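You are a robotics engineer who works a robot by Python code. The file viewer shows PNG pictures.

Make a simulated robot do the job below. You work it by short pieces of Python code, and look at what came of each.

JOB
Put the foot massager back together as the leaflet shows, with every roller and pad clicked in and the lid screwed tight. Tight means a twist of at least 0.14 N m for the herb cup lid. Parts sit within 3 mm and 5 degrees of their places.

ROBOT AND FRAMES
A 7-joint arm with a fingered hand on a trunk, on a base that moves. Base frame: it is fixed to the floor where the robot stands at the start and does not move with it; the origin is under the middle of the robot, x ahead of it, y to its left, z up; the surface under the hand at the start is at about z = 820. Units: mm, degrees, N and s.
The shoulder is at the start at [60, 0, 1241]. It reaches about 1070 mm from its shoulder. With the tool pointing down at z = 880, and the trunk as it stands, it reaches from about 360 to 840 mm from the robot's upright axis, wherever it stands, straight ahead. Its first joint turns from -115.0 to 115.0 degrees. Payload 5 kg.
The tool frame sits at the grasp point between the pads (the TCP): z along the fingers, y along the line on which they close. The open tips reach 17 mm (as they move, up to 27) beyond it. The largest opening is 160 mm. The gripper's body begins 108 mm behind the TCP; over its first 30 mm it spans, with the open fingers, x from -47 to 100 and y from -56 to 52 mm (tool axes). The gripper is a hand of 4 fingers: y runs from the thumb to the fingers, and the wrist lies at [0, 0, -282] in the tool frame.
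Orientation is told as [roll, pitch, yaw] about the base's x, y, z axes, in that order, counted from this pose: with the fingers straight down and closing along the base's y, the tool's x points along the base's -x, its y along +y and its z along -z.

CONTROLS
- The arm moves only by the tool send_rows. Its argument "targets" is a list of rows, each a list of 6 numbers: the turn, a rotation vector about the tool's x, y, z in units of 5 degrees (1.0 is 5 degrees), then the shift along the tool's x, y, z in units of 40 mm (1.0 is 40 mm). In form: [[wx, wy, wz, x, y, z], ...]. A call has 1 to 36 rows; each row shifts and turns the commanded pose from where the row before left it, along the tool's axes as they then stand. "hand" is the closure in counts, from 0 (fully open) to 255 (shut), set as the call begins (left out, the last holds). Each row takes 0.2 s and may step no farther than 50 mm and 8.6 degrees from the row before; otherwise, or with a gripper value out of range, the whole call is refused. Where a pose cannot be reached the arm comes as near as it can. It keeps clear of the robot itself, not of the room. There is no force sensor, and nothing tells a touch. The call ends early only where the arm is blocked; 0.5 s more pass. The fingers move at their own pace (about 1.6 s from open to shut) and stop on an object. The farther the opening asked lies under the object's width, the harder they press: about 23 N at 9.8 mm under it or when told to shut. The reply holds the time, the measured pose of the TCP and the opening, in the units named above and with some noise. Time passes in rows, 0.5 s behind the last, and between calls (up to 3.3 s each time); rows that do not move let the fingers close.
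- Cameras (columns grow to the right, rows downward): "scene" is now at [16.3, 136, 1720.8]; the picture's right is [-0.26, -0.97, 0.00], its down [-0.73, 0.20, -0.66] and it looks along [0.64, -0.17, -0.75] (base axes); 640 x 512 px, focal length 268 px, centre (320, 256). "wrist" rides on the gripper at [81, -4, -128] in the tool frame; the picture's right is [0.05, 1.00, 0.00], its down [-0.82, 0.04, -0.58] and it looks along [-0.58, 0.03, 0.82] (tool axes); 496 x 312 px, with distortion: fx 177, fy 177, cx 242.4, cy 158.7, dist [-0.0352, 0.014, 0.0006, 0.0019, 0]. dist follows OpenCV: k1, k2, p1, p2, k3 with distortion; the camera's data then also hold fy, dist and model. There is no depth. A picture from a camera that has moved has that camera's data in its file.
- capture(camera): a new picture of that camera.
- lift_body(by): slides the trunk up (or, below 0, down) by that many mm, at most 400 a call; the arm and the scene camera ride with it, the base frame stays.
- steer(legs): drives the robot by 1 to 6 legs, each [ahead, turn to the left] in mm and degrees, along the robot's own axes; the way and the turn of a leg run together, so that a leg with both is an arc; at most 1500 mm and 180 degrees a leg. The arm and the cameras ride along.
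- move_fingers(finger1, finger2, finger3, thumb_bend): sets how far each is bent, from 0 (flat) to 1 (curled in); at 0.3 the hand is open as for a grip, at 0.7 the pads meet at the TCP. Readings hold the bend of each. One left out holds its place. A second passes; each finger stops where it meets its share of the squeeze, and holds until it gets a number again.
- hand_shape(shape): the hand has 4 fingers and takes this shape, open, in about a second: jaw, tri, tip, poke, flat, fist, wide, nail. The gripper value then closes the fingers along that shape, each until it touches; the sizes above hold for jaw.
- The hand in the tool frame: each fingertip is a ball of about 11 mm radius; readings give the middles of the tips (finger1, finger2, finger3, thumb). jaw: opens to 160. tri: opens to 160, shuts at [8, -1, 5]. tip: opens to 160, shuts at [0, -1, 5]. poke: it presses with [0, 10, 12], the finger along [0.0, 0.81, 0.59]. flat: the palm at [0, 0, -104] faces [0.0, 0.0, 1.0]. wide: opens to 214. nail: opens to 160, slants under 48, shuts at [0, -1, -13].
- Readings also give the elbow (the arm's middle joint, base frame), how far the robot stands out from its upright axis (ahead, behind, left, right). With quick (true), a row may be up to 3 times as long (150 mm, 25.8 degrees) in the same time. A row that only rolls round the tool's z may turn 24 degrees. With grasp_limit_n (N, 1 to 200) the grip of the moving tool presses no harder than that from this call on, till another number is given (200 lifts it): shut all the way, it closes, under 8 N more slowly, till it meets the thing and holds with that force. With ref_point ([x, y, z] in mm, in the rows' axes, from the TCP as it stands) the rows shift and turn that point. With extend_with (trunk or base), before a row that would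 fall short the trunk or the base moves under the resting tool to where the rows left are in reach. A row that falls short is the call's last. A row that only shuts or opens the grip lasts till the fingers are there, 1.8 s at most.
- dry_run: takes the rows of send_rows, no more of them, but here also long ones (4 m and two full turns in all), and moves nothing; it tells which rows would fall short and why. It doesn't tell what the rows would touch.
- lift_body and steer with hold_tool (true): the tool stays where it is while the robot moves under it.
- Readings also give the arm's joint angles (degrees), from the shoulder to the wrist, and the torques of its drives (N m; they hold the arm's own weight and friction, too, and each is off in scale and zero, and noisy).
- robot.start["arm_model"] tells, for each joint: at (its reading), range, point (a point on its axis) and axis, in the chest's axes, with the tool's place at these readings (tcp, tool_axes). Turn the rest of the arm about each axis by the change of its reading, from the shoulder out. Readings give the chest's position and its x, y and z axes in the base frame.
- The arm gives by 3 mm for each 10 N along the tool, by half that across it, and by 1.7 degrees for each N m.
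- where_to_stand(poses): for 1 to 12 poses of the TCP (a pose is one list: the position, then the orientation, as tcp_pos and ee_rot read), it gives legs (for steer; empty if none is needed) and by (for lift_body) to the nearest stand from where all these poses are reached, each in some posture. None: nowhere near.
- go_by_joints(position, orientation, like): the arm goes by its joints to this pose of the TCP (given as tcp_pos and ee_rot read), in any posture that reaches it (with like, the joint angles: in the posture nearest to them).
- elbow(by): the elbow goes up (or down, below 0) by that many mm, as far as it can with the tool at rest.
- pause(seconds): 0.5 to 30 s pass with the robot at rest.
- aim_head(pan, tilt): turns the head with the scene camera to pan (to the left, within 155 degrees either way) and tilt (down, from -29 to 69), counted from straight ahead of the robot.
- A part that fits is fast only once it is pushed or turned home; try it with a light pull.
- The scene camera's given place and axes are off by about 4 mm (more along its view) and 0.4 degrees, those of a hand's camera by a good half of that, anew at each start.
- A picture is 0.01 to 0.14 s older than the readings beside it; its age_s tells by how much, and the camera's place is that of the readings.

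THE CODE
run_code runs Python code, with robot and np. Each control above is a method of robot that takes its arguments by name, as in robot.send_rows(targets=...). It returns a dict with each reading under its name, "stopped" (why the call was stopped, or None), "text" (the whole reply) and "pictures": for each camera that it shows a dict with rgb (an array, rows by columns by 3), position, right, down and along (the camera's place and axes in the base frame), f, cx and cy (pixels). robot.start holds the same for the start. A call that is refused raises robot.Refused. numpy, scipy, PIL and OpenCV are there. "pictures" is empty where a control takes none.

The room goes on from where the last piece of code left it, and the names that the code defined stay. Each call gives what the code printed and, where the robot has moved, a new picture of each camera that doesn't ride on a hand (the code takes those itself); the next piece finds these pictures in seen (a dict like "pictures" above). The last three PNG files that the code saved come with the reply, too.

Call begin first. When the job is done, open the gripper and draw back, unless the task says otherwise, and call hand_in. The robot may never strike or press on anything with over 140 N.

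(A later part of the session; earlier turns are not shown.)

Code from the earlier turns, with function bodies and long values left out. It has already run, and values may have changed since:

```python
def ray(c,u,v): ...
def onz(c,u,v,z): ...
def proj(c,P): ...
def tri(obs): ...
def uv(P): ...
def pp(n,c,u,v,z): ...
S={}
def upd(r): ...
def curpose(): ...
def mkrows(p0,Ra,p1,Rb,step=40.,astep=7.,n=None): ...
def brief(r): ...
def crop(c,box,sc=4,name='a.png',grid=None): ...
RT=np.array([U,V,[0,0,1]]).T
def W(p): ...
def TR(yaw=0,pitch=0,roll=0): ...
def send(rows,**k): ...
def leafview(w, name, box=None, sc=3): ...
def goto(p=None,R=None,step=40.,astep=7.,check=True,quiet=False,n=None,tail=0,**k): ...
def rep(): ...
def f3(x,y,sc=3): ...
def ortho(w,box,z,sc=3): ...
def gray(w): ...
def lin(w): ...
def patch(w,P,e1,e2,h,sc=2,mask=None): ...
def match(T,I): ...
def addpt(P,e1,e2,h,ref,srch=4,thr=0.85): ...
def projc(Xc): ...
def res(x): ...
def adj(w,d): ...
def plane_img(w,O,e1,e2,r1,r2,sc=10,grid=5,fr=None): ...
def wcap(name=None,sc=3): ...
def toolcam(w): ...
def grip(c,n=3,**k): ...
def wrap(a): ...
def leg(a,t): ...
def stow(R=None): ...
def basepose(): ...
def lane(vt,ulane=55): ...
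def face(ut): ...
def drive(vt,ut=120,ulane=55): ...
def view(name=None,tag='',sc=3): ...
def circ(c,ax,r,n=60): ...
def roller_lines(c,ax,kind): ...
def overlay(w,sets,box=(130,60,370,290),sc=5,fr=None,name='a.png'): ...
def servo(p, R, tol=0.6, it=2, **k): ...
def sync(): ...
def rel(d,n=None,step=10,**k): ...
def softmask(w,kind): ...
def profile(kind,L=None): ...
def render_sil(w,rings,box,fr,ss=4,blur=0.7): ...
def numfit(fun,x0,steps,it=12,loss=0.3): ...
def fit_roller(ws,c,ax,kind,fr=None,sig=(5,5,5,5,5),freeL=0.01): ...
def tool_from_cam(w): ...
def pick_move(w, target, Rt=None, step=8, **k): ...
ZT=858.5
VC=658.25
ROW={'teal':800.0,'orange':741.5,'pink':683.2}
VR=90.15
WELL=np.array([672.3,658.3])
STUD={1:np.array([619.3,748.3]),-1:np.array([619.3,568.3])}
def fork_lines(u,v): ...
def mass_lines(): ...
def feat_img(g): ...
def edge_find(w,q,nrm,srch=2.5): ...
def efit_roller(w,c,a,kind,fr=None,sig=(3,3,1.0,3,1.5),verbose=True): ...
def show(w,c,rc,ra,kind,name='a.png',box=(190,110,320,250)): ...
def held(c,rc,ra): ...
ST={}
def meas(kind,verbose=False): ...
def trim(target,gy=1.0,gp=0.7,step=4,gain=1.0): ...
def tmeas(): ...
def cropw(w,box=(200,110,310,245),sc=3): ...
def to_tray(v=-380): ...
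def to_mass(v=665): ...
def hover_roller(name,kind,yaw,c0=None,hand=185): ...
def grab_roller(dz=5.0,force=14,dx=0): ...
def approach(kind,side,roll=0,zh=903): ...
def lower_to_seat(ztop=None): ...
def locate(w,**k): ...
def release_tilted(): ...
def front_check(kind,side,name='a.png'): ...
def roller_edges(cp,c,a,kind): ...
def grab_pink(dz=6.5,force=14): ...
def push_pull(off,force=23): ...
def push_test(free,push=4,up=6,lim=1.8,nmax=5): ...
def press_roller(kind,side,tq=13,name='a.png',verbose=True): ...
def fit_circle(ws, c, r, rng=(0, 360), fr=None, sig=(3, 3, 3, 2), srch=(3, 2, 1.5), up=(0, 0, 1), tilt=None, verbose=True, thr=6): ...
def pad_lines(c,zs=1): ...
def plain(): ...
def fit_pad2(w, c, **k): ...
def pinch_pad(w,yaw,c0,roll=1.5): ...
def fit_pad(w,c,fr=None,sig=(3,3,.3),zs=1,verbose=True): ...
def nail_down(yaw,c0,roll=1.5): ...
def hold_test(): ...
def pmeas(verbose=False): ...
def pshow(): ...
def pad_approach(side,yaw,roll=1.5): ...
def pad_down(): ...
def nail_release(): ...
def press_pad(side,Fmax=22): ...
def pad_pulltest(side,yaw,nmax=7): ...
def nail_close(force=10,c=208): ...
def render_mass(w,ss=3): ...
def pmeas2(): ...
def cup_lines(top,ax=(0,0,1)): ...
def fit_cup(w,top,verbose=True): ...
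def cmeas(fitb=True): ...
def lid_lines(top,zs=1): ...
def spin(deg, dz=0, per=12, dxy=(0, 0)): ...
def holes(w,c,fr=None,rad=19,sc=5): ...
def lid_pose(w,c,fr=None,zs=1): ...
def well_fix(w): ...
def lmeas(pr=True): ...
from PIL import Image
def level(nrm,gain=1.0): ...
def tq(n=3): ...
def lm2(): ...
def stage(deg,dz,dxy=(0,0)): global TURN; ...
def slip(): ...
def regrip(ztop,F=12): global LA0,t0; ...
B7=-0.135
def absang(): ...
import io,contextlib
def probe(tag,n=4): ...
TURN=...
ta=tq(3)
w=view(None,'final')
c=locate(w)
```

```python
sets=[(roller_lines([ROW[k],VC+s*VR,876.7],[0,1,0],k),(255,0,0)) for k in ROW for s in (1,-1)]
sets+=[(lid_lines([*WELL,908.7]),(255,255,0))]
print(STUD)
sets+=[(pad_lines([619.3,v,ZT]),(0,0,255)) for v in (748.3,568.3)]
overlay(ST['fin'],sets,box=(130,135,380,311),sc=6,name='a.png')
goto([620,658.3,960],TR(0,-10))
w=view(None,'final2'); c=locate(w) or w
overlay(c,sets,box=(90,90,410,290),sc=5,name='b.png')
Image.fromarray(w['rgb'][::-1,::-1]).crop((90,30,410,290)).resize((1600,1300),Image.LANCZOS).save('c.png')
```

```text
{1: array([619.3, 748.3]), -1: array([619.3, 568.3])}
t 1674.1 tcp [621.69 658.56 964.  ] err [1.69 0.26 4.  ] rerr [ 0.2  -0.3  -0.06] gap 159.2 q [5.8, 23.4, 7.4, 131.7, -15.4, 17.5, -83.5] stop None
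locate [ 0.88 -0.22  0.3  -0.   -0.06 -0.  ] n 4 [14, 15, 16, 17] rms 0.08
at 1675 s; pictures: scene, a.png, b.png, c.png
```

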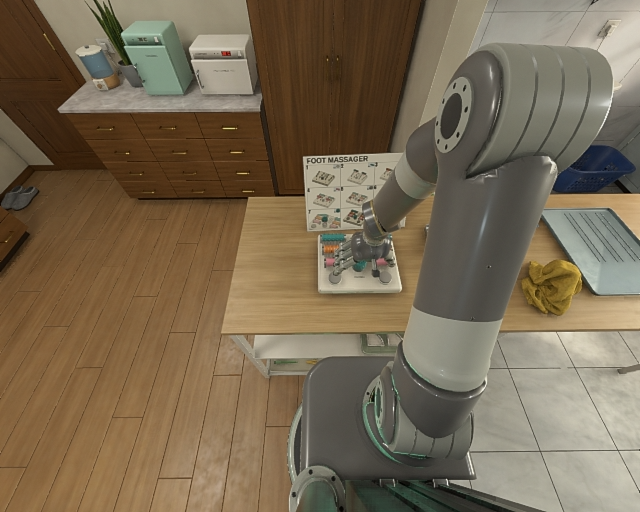

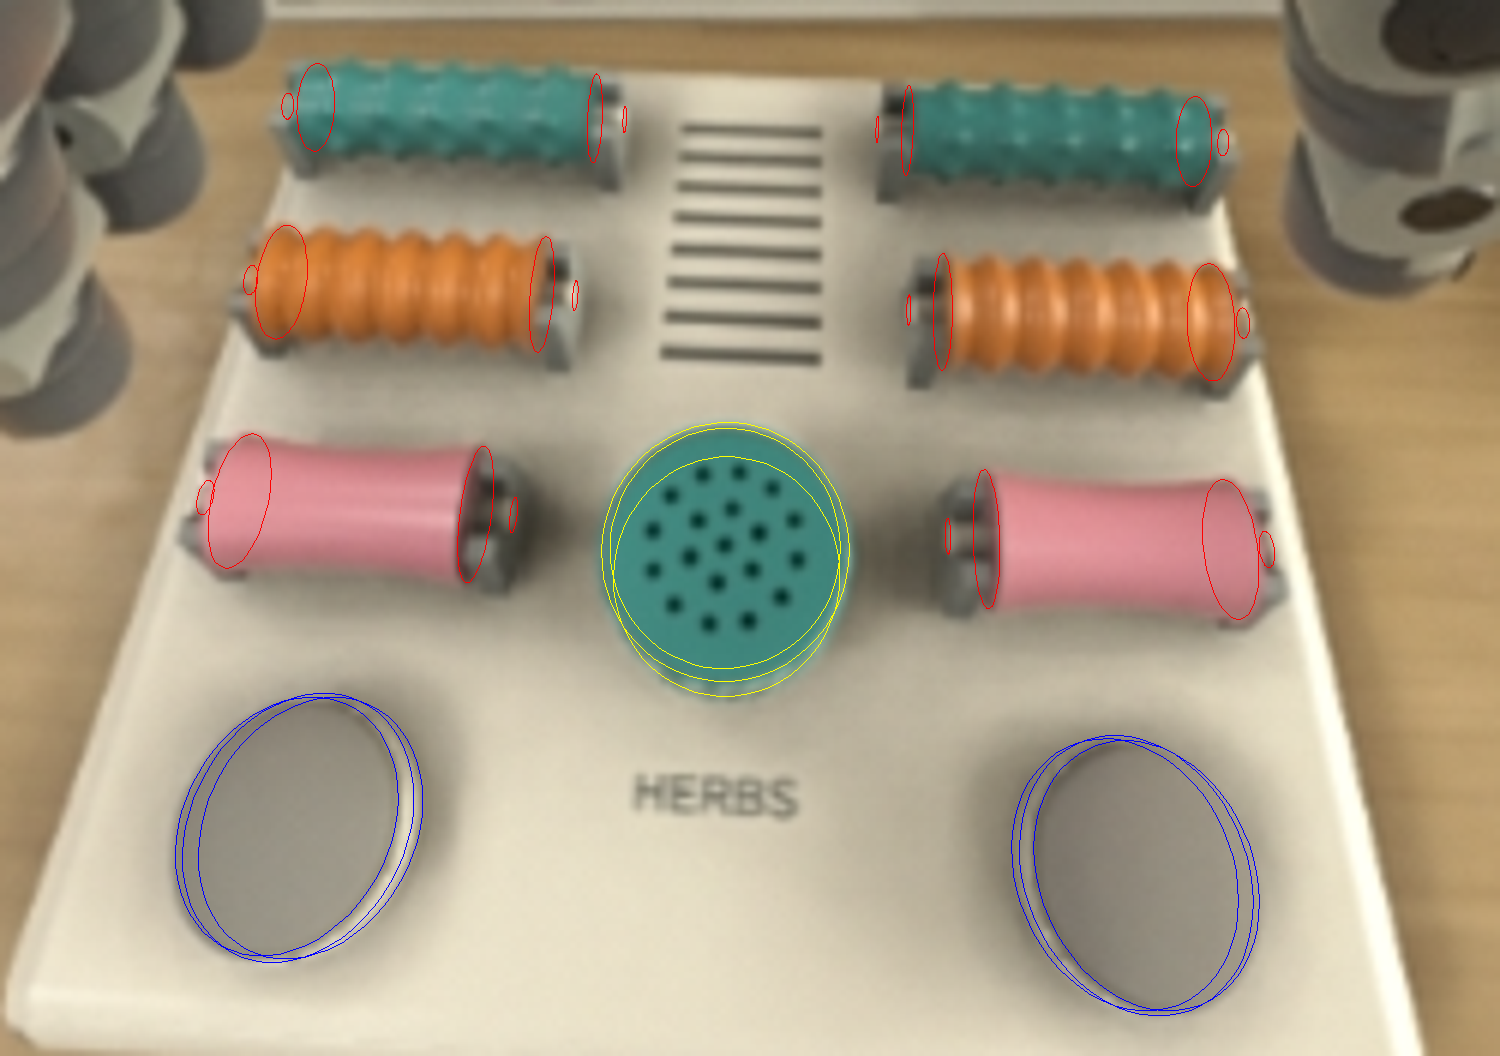

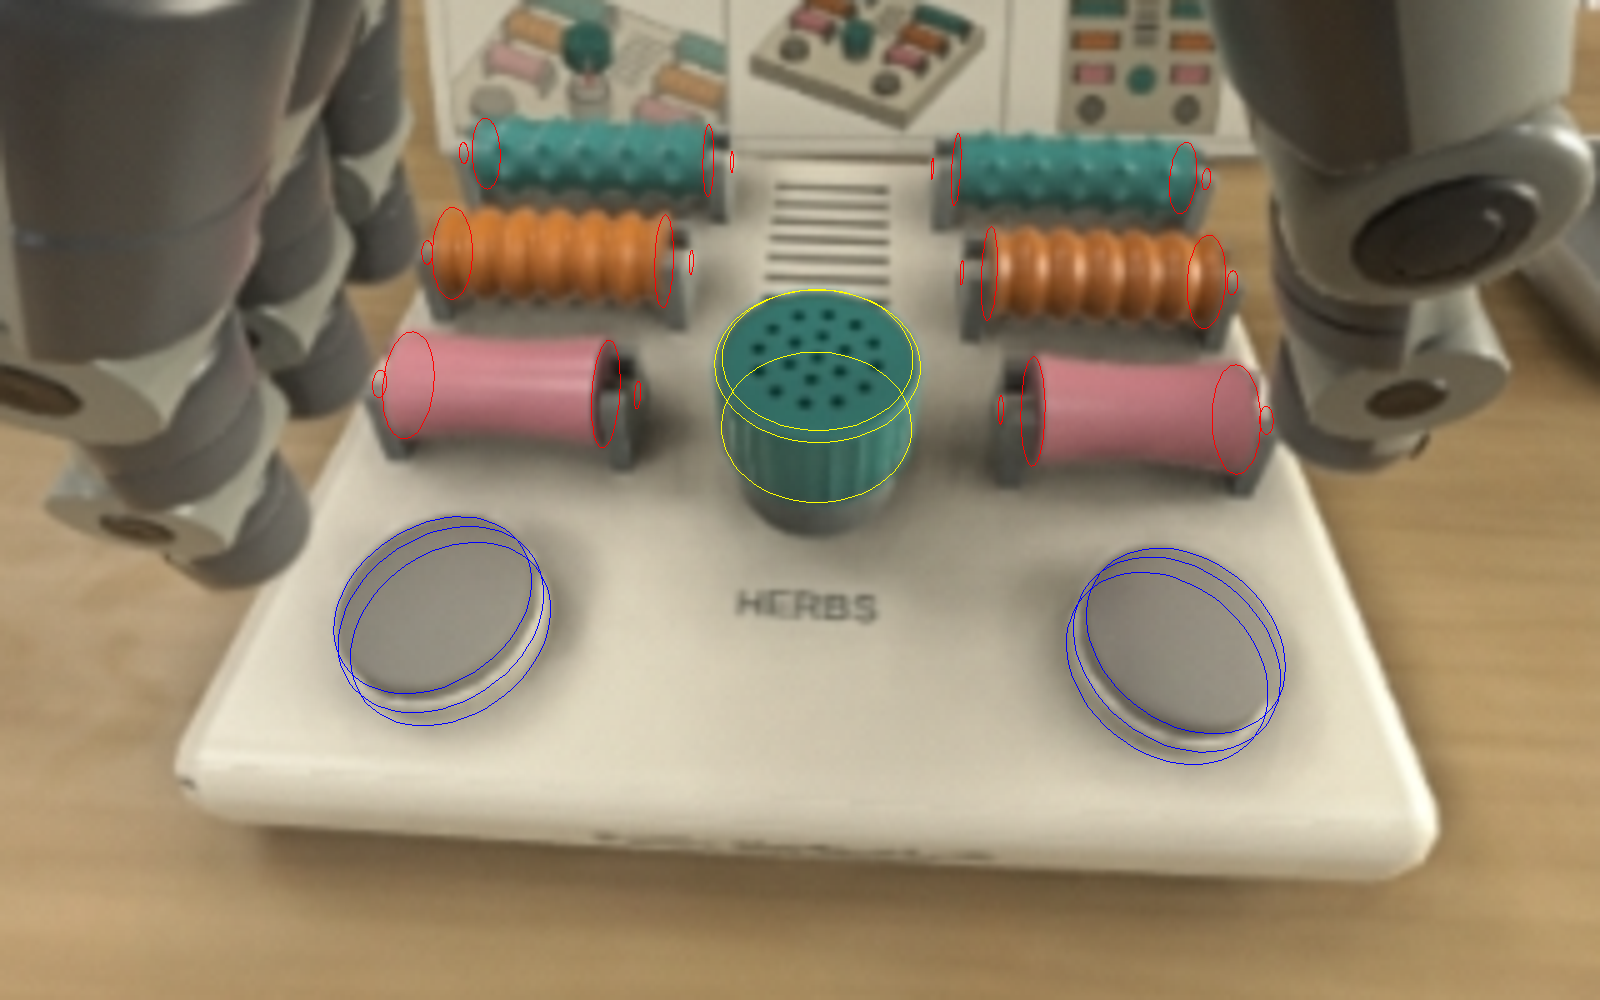

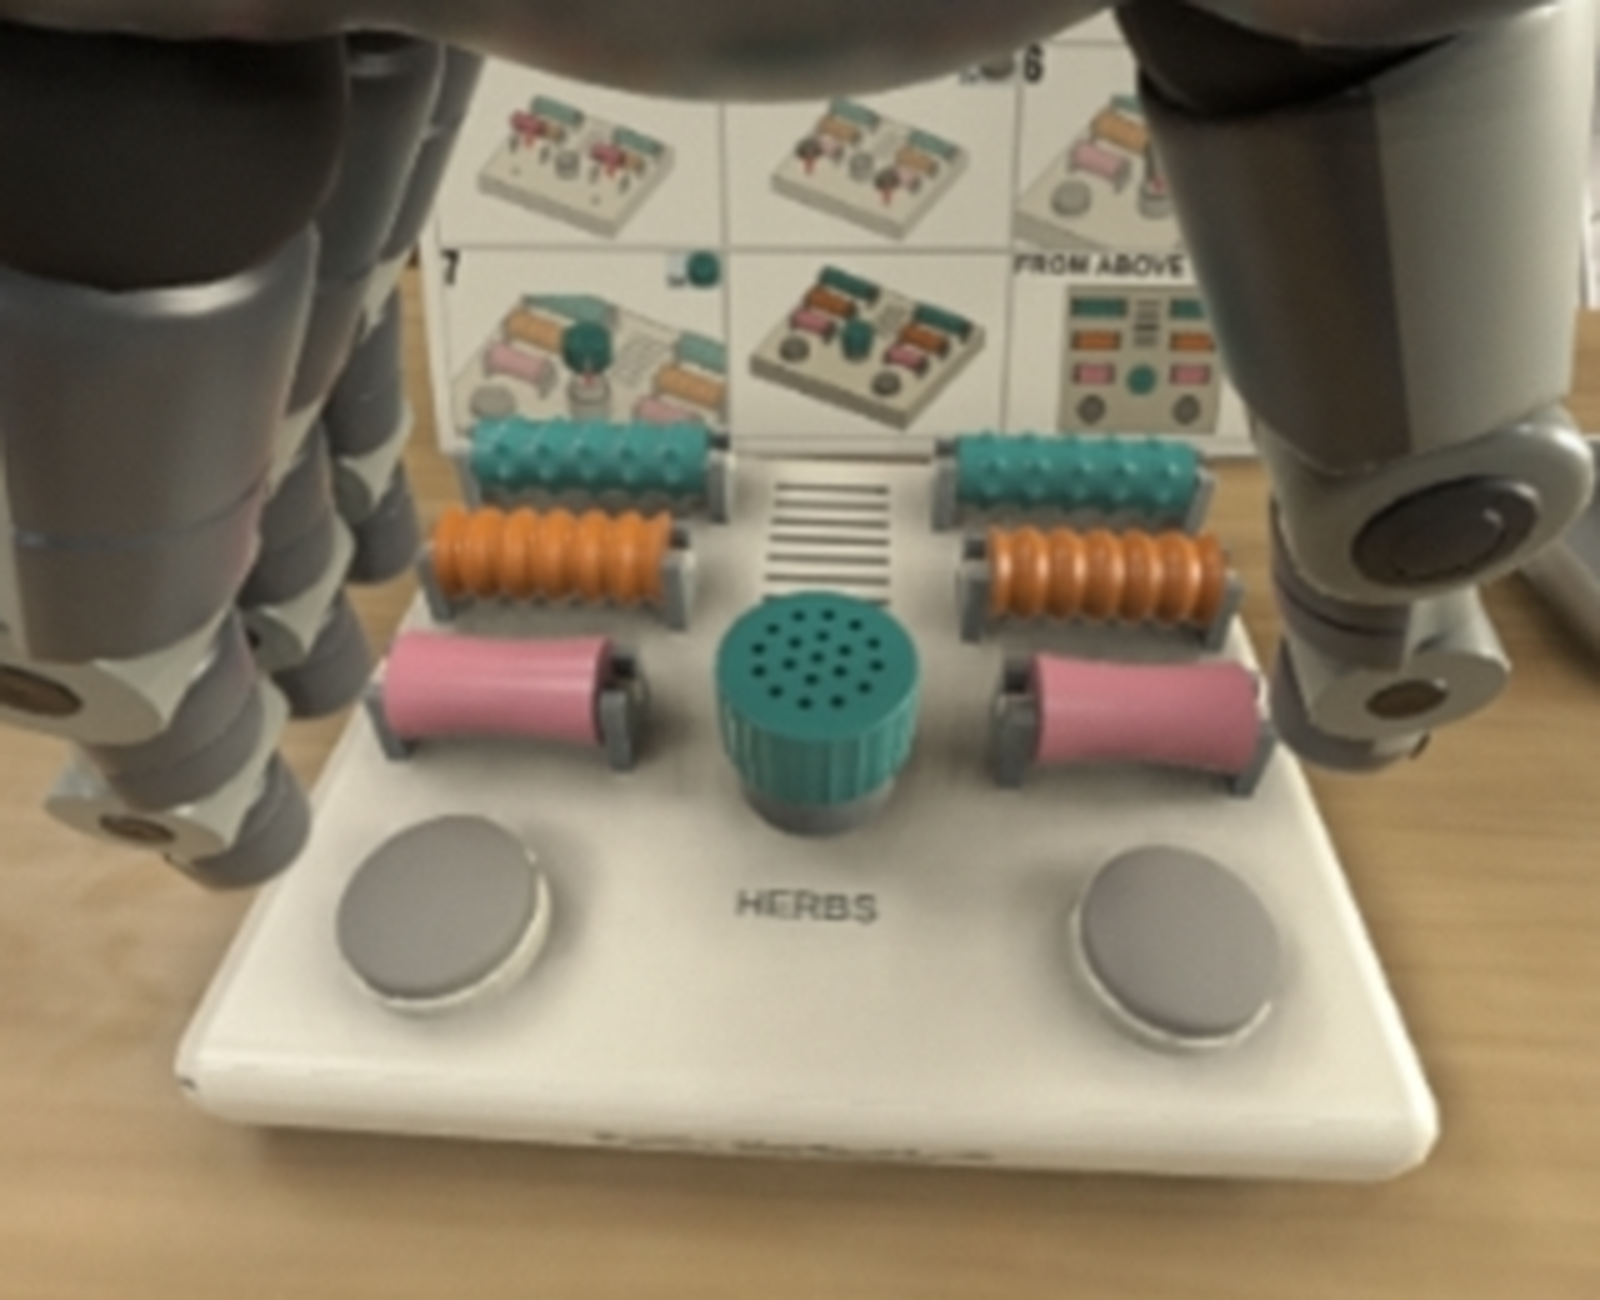

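```python
goto([700,640,1000],TR(0),quiet=True,hand=120)
goto([790,560,960],TR(-90))
ws=[view(None,'leaf') for i in range(4)]
im=np.mean([w['rgb'].astype(float) for w in ws],0)
Image.fromarray(im.astype(np.uint8)).resize((1488,936),Image.LANCZOS).save('w.png')
```

```text
t 1678.9 tcp [789.89 560.39 961.8 ] err [-0.11  0.39  1.8 ] rerr [ 0.2 -0.2 -0. ] gap 85.1 q [0.0, 45.9, -12.1, 87.6, -2.7, 55.5, -31.7] stop None
at 1681 s; pictures: scene, w.png
```

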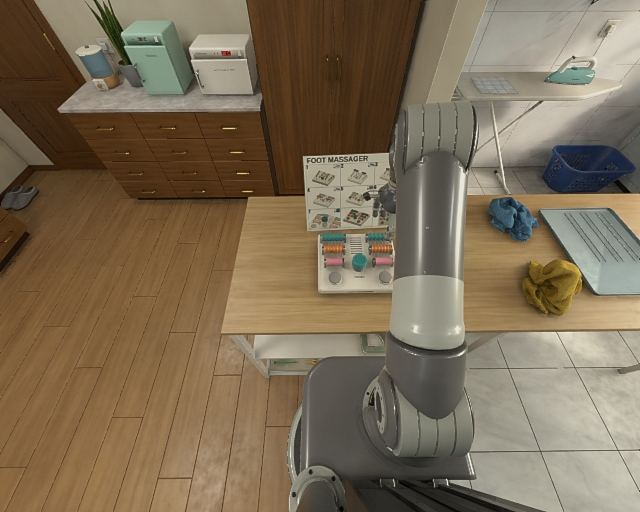

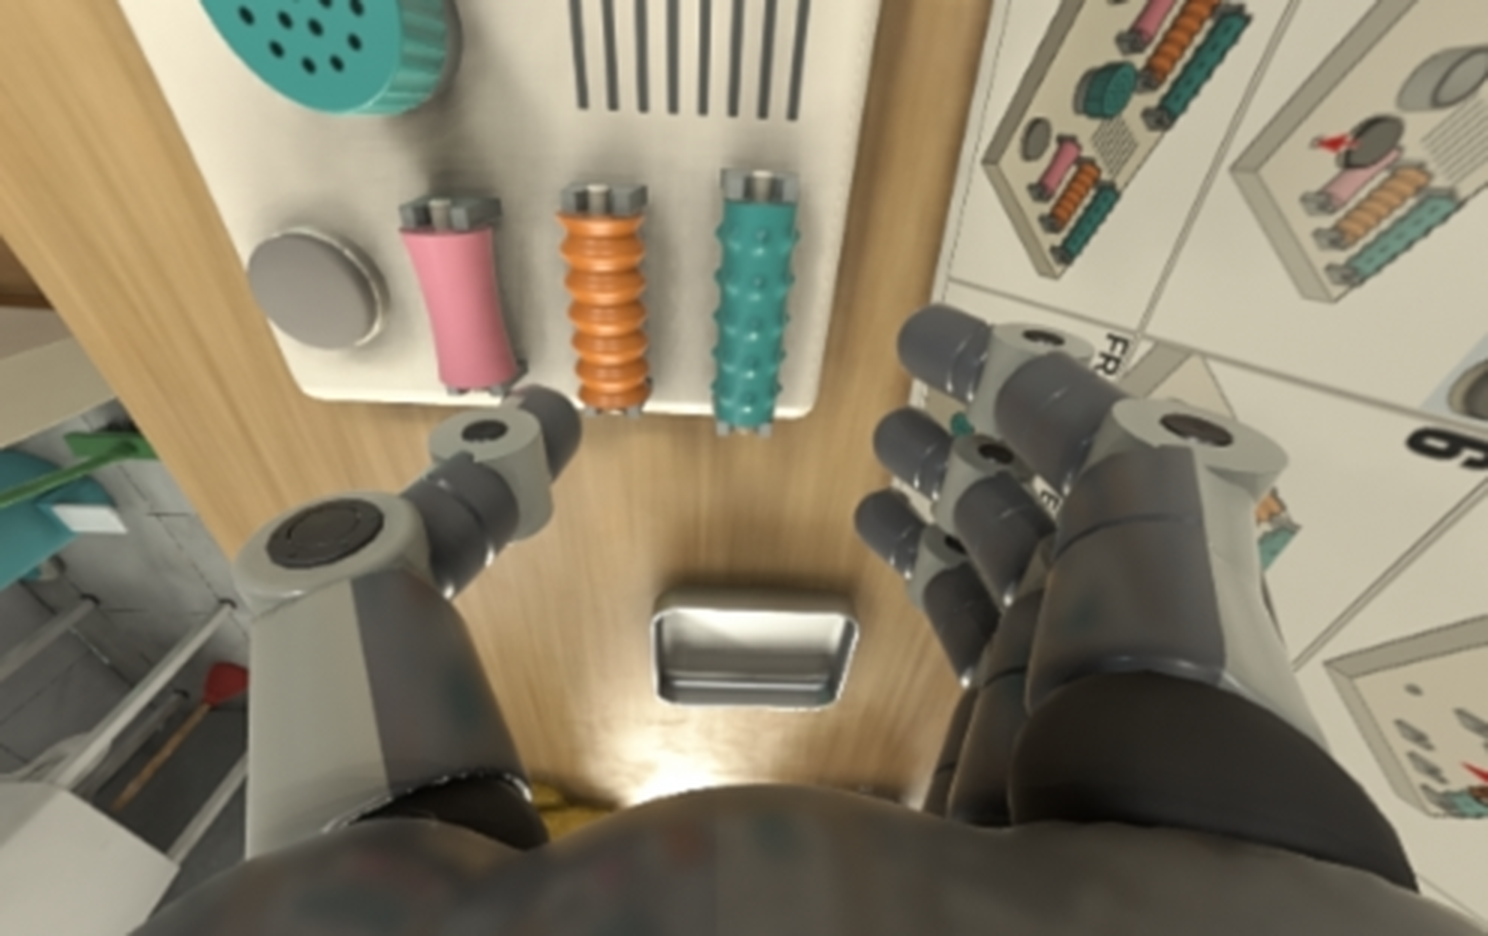

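```python
import cv2
goto([765,605,940],TR(-90))
ws=[]
for d in [(0,0,0),(2,3,0),(2,3,0),(2,3,0)]:
    if any(d): rel(d)
    w=view(None,'leaf'); ws.append(w)
e1=np.array([0,-1.,0]); e2=np.array([157,0,264.]); e2/=np.linalg.norm(e2); O=np.array([878,730,829.])
def rect(w,sc=8):
    X,Y=np.meshgrid(np.arange(0,150,1/sc),np.arange(115,0,-1/sc)); P=O+X[...,None]*e1+Y[...,None]*e2
    q=proj(w,P.reshape(-1,3)@RT.T).reshape(*X.shape,2).astype(np.float32)
    return cv2.remap(w['rgb'],q[...,0],q[...,1],cv2.INTER_LANCZOS4)
rs=[rect(w) for w in ws]; g0=cv2.cvtColor(rs[0],cv2.COLOR_RGB2GRAY).astype(np.float32); acc=[rs[0].astype(float)]
for r in rs[1:]:
    M=np.eye(2,3,dtype=np.float32); _,M=cv2.findTransformECC(g0,cv2.cvtColor(r,cv2.COLOR_RGB2GRAY).astype(np.float32),M,cv2.MOTION_AFFINE,(3,100,1e-6),None,15)
    acc.append(cv2.warpAffine(r,M,(r.shape[1],r.shape[0]),flags=cv2.INTER_LINEAR|cv2.WARP_INVERSE_MAP).astype(float))
LF=np.mean(acc,0); LF=np.clip(LF+1.0*(LF-cv2.GaussianBlur(LF,(0,0),8)),0,255).astype(np.uint8)
Image.fromarray(LF).save('a.png'); Image.fromarray(ws[0]['rgb']).resize((1488,936),Image.LANCZOS).save('w.png')
```

```text
t 1681.8 tcp [764.98 604.78 941.6 ] err [-0.02 -0.22  1.6 ] rerr [ 0.2 -0.4  0.1] gap 85.1 q [-4.2, 44.2, -11.5, 94.8, -0.6, 48.7, -26.4] stop None
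at 1685 s; pictures: scene, a.png, w.png
```

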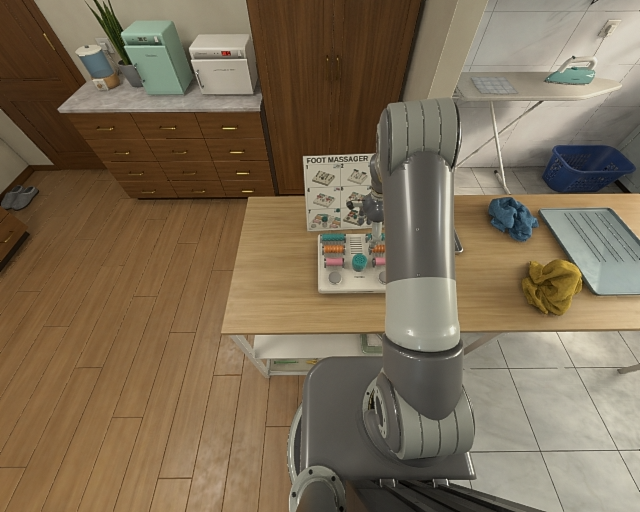

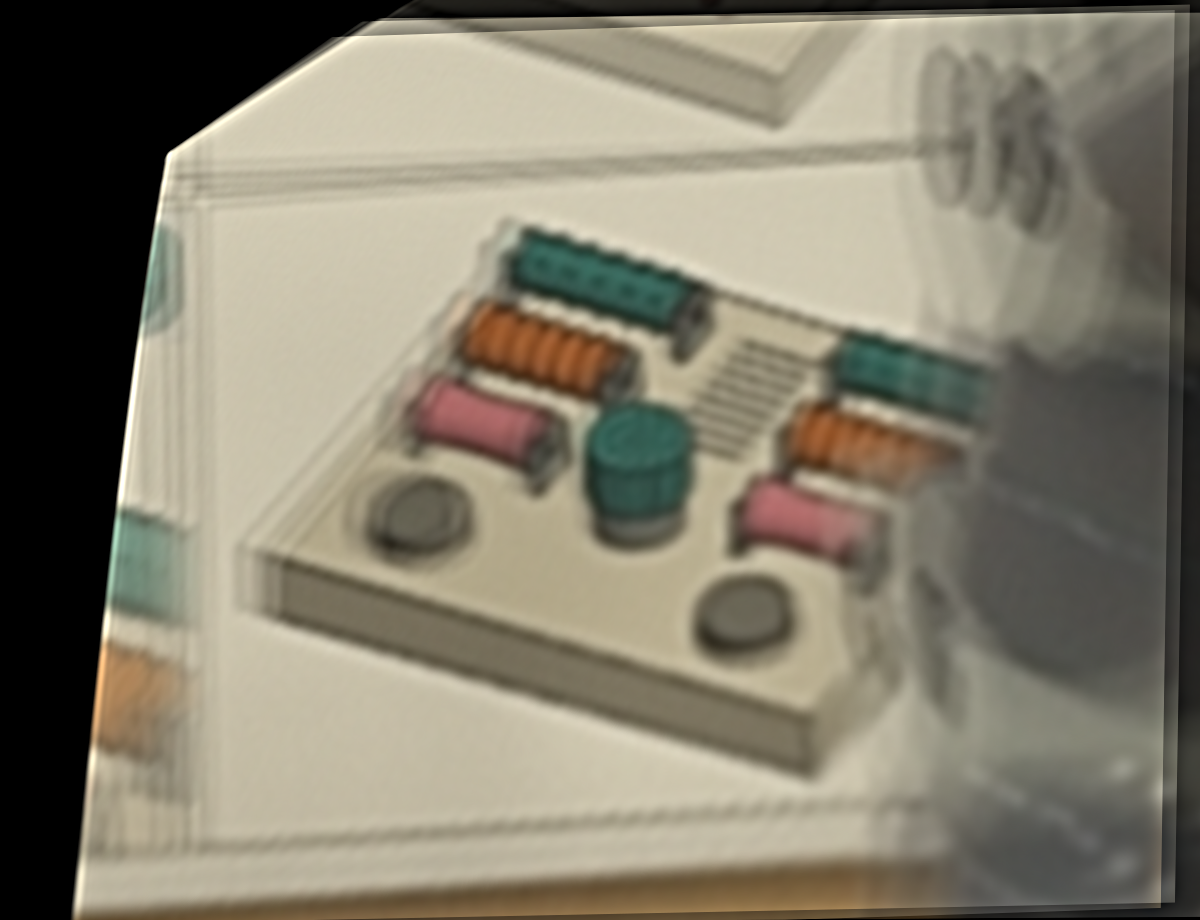

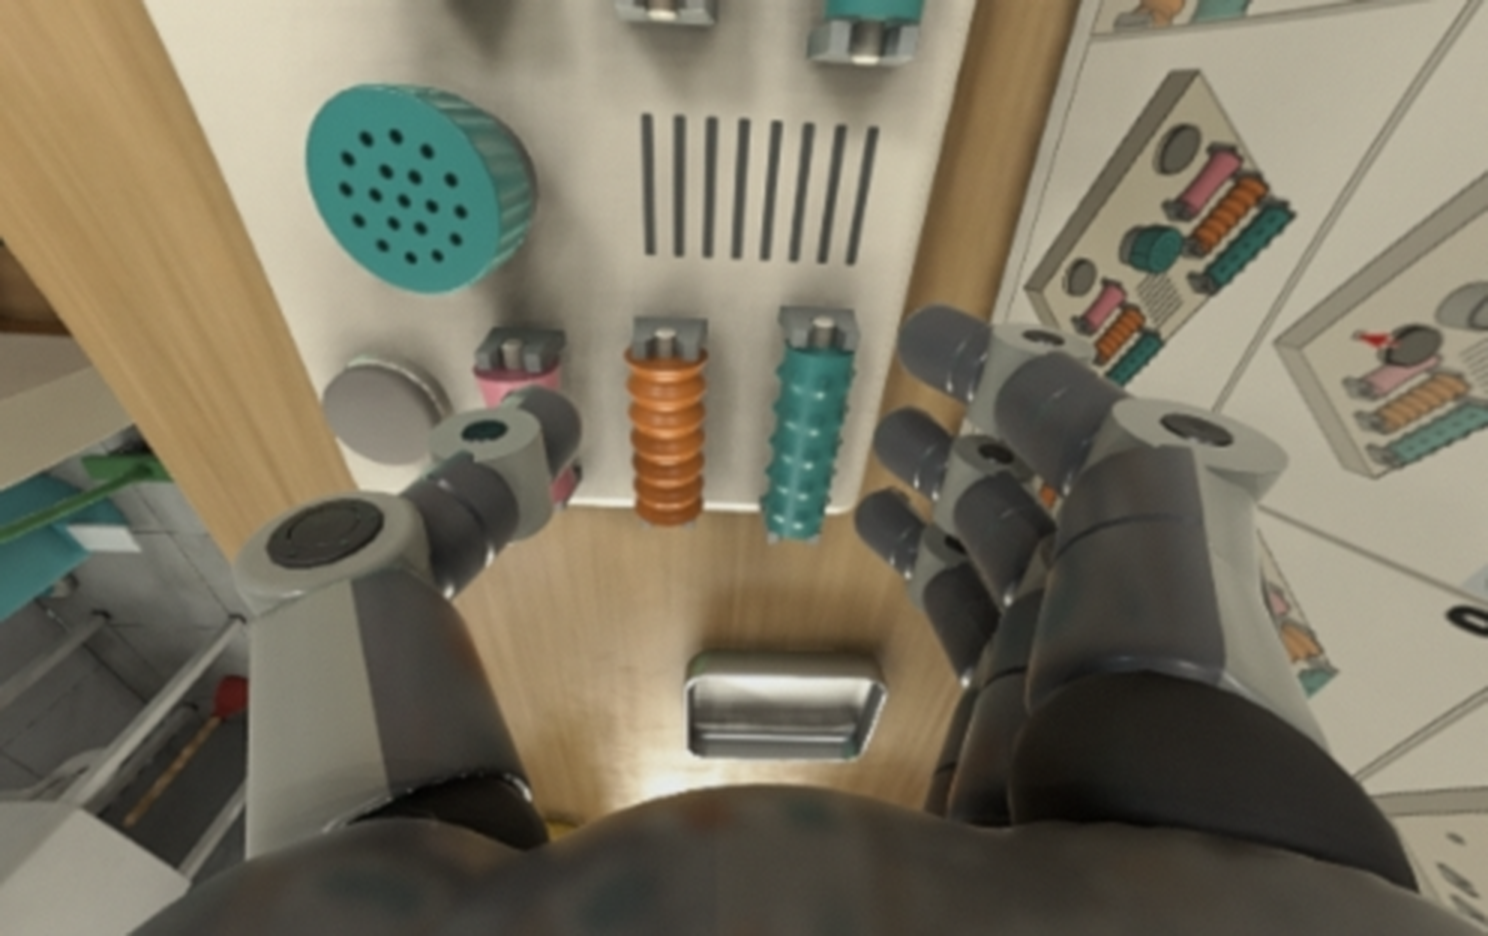

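```python
box=(slice(360,600),slice(520,760))
acc=[rs[0][box].astype(float)]; g0=cv2.cvtColor(rs[0][box],cv2.COLOR_RGB2GRAY).astype(np.float32)
for r in rs[1:]:
    g=cv2.cvtColor(r,cv2.COLOR_RGB2GRAY).astype(np.float32)
    m=cv2.matchTemplate(g,g0,cv2.TM_CCOEFF_NORMED); _,mx,_,loc=cv2.minMaxLoc(m); print(loc,mx)
    acc.append(r[loc[1]:loc[1]+240,loc[0]:loc[0]+240].astype(float))
A=np.mean(acc,0); A=np.clip((A+1.2*(A-cv2.GaussianBlur(A,(0,0),6)))*1.3,0,255).astype(np.uint8)
from PIL import ImageDraw
im=Image.fromarray(A).resize((1200,1200),Image.BICUBIC); d=ImageDraw.Draw(im)
for y in range(0,1200,50): d.line([(0,y),(20,y)],fill=(255,0,0)); d.text((24,y-5),str(y),fill=(255,0,0))
im.save('a.png'); Image.fromarray(rs[0]).save('b.png')
```

```text
(519, 356) 0.9972552061080933
(513, 360) 0.9963491559028625
(519, 350) 0.9964448809623718
at 1685 s; pictures: a.png, b.png
```

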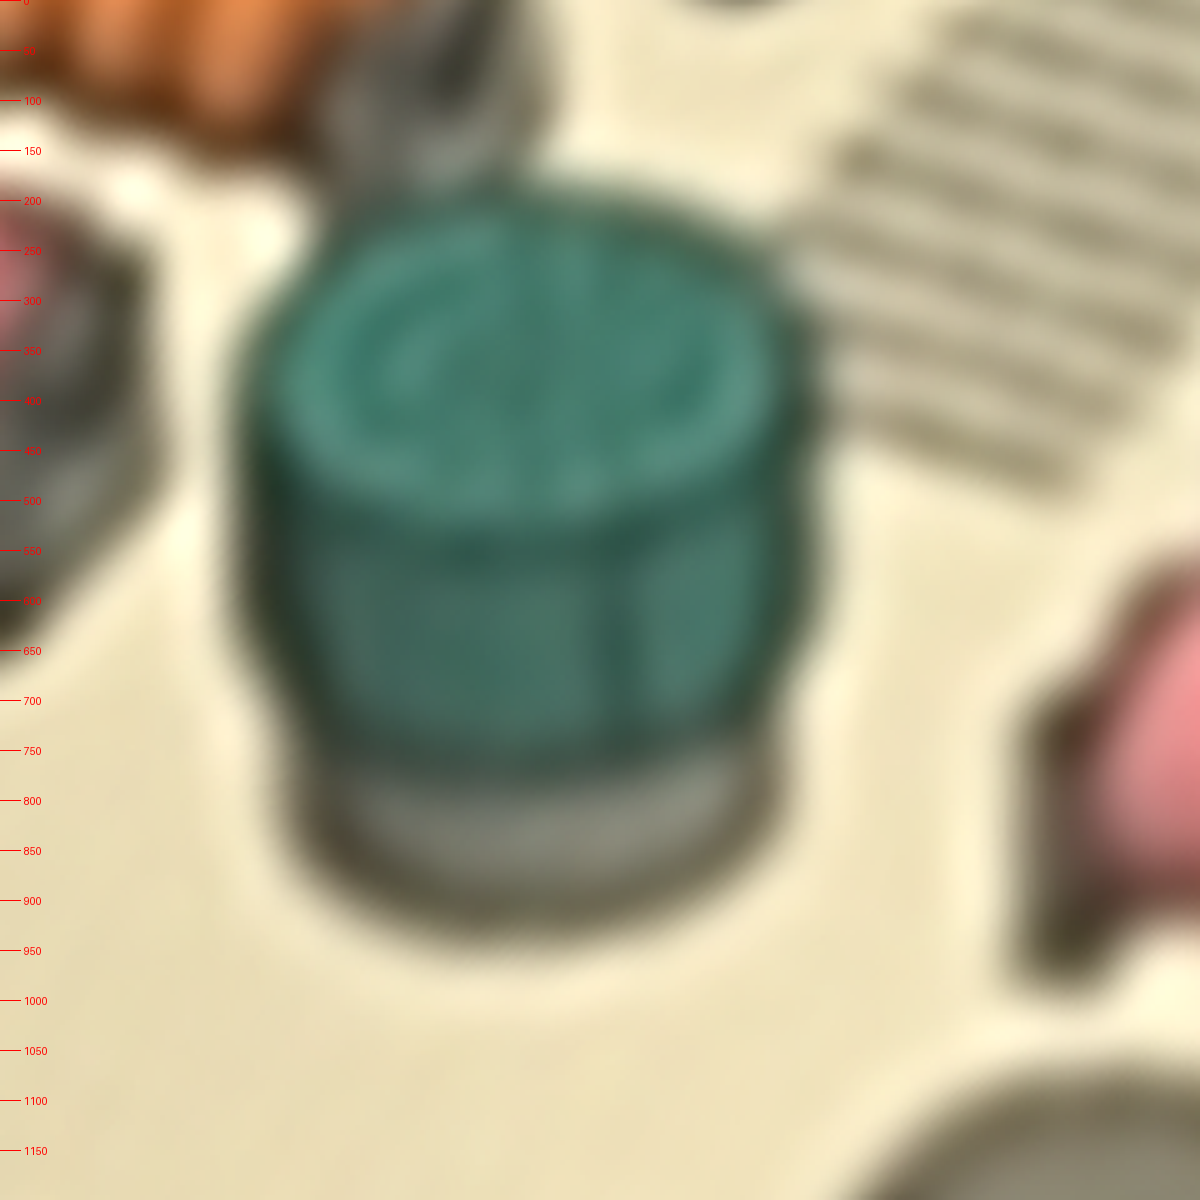

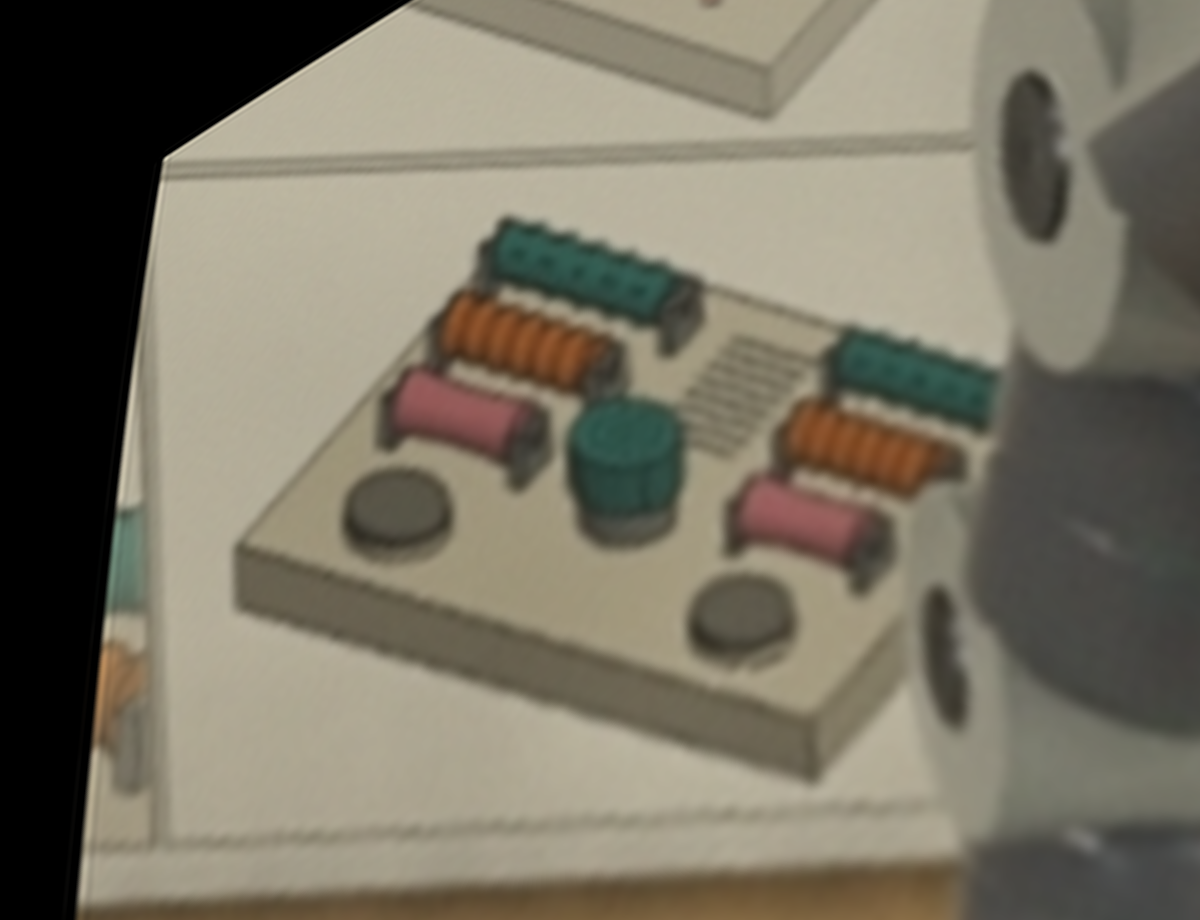

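```python
goto([740,605,1020],TR(-90),quiet=True)
goto([640,560,1080],TR(-30),quiet=True,hand=0)
goto([560,420,1100],TR(-10),hand=0)
r=robot.pause(seconds=2); upd(r)
sc_=robot.capture(camera='scene')['pictures']['scene']['rgb']
Image.fromarray(sc_).crop((260,130,500,330)).resize((1200,1000),Image.LANCZOS).save('a.png')
w=view(None,'end'); Image.fromarray(w['rgb'][::-1,::-1]).resize((1488,936),Image.LANCZOS).save('w.png')
print(S['finger_gap'],S['tcp_pos'])
```

```text
t 1690.1 tcp [ 560.65  419.27 1101.9 ] err [ 0.65 -0.73  1.9 ] rerr [ 0.18 -0.13 -0.1 ] gap 160.0 q [26.9, 12.3, -4.8, 118.1, -13.8, 57.8, -128.5] stop None
160.0 [637.9, 289.4, 1101.8]
at 1693 s; pictures: scene, a.png, w.png
```

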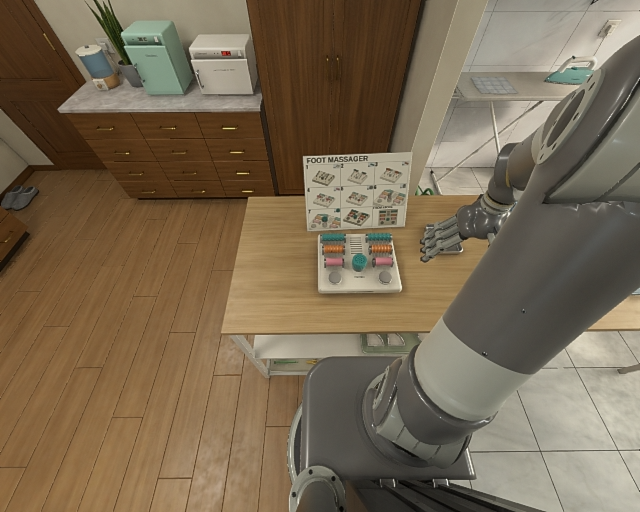

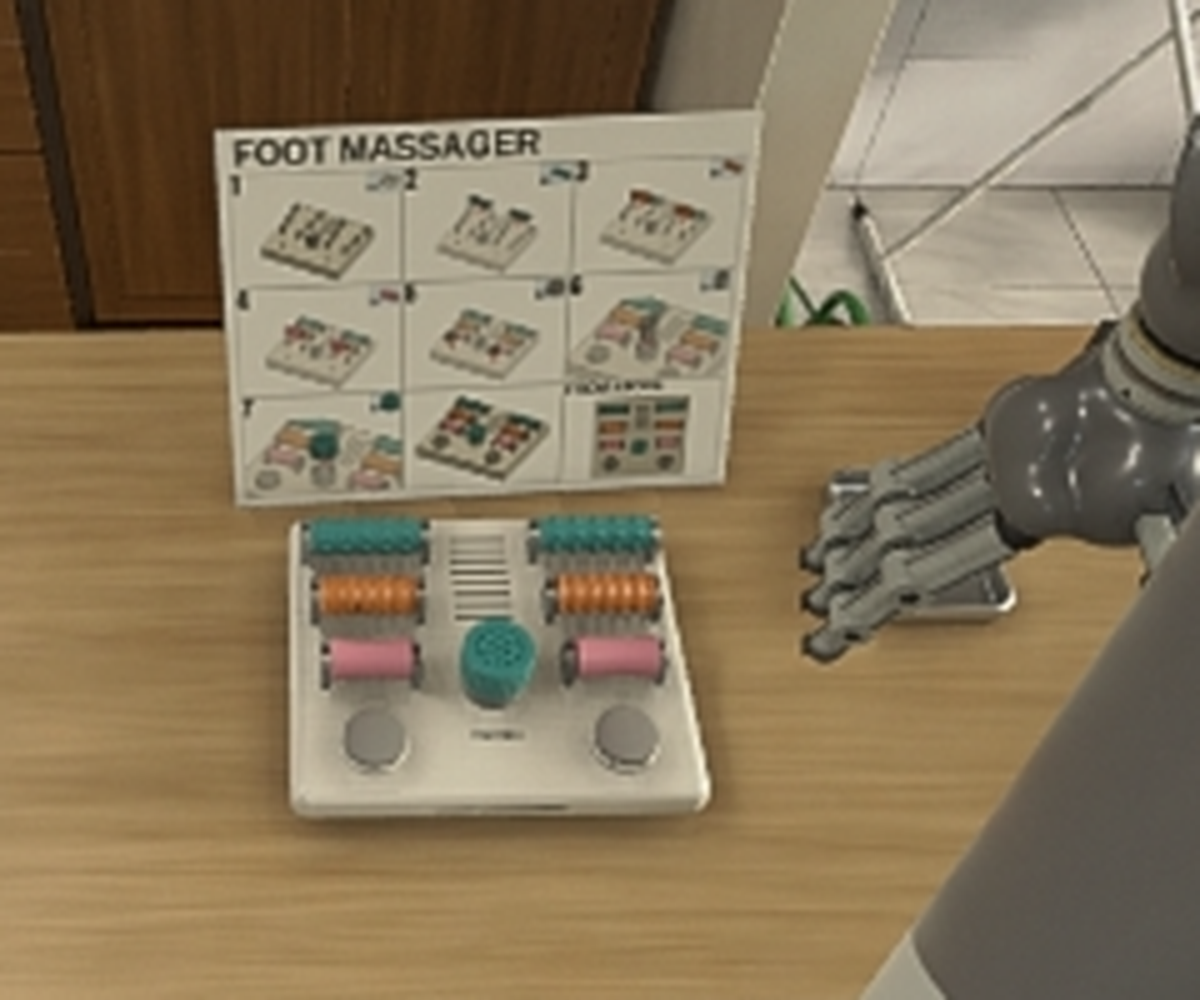

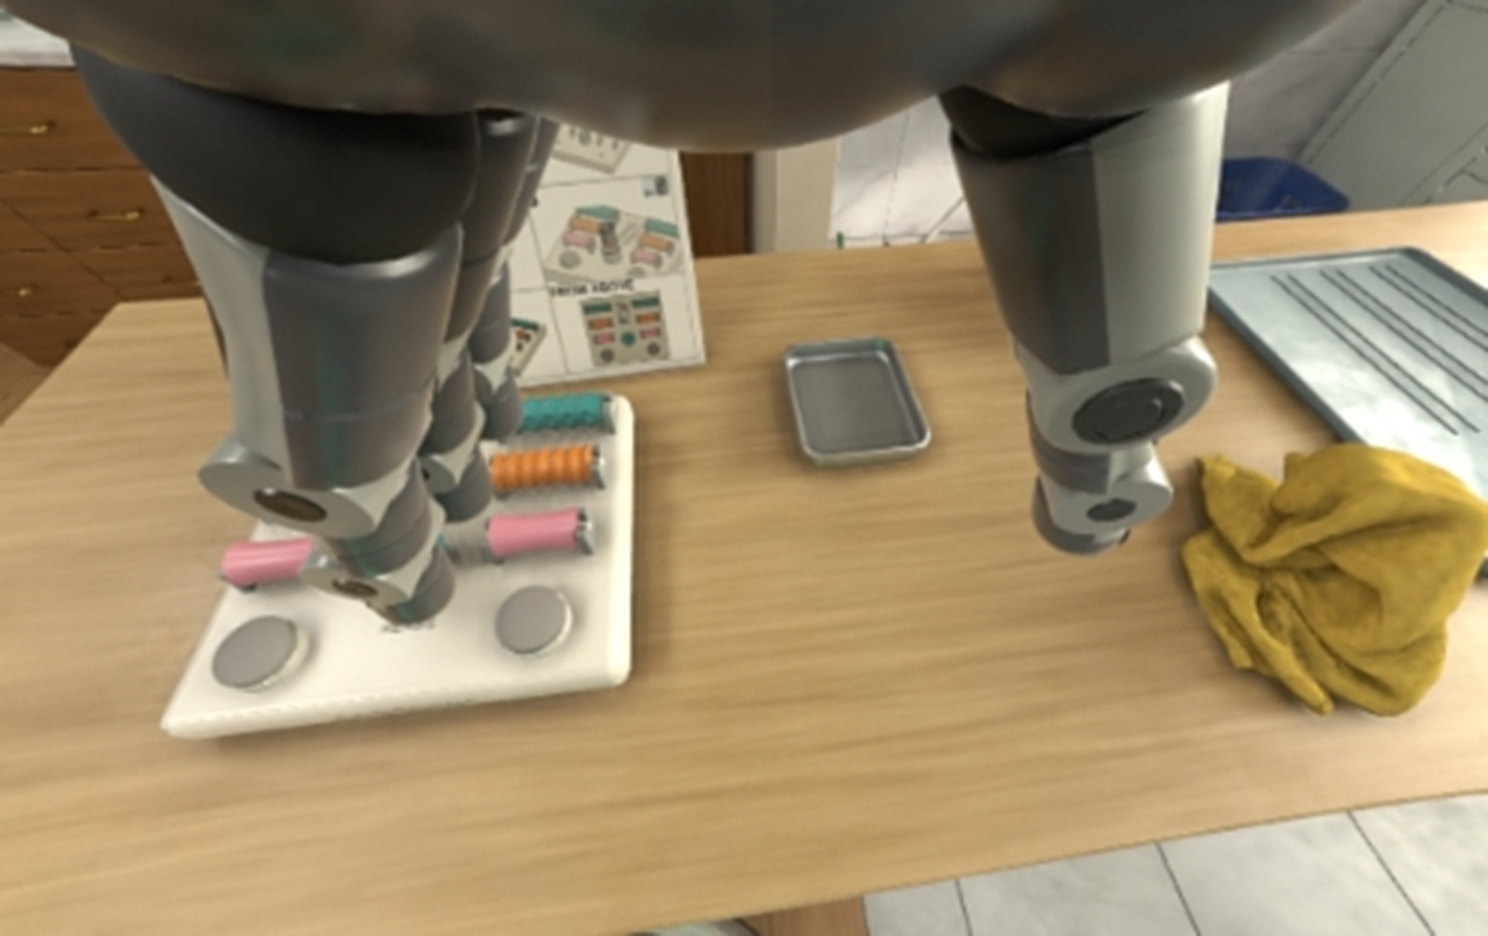

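Request:
hand_in()

```text
Handed in.
```

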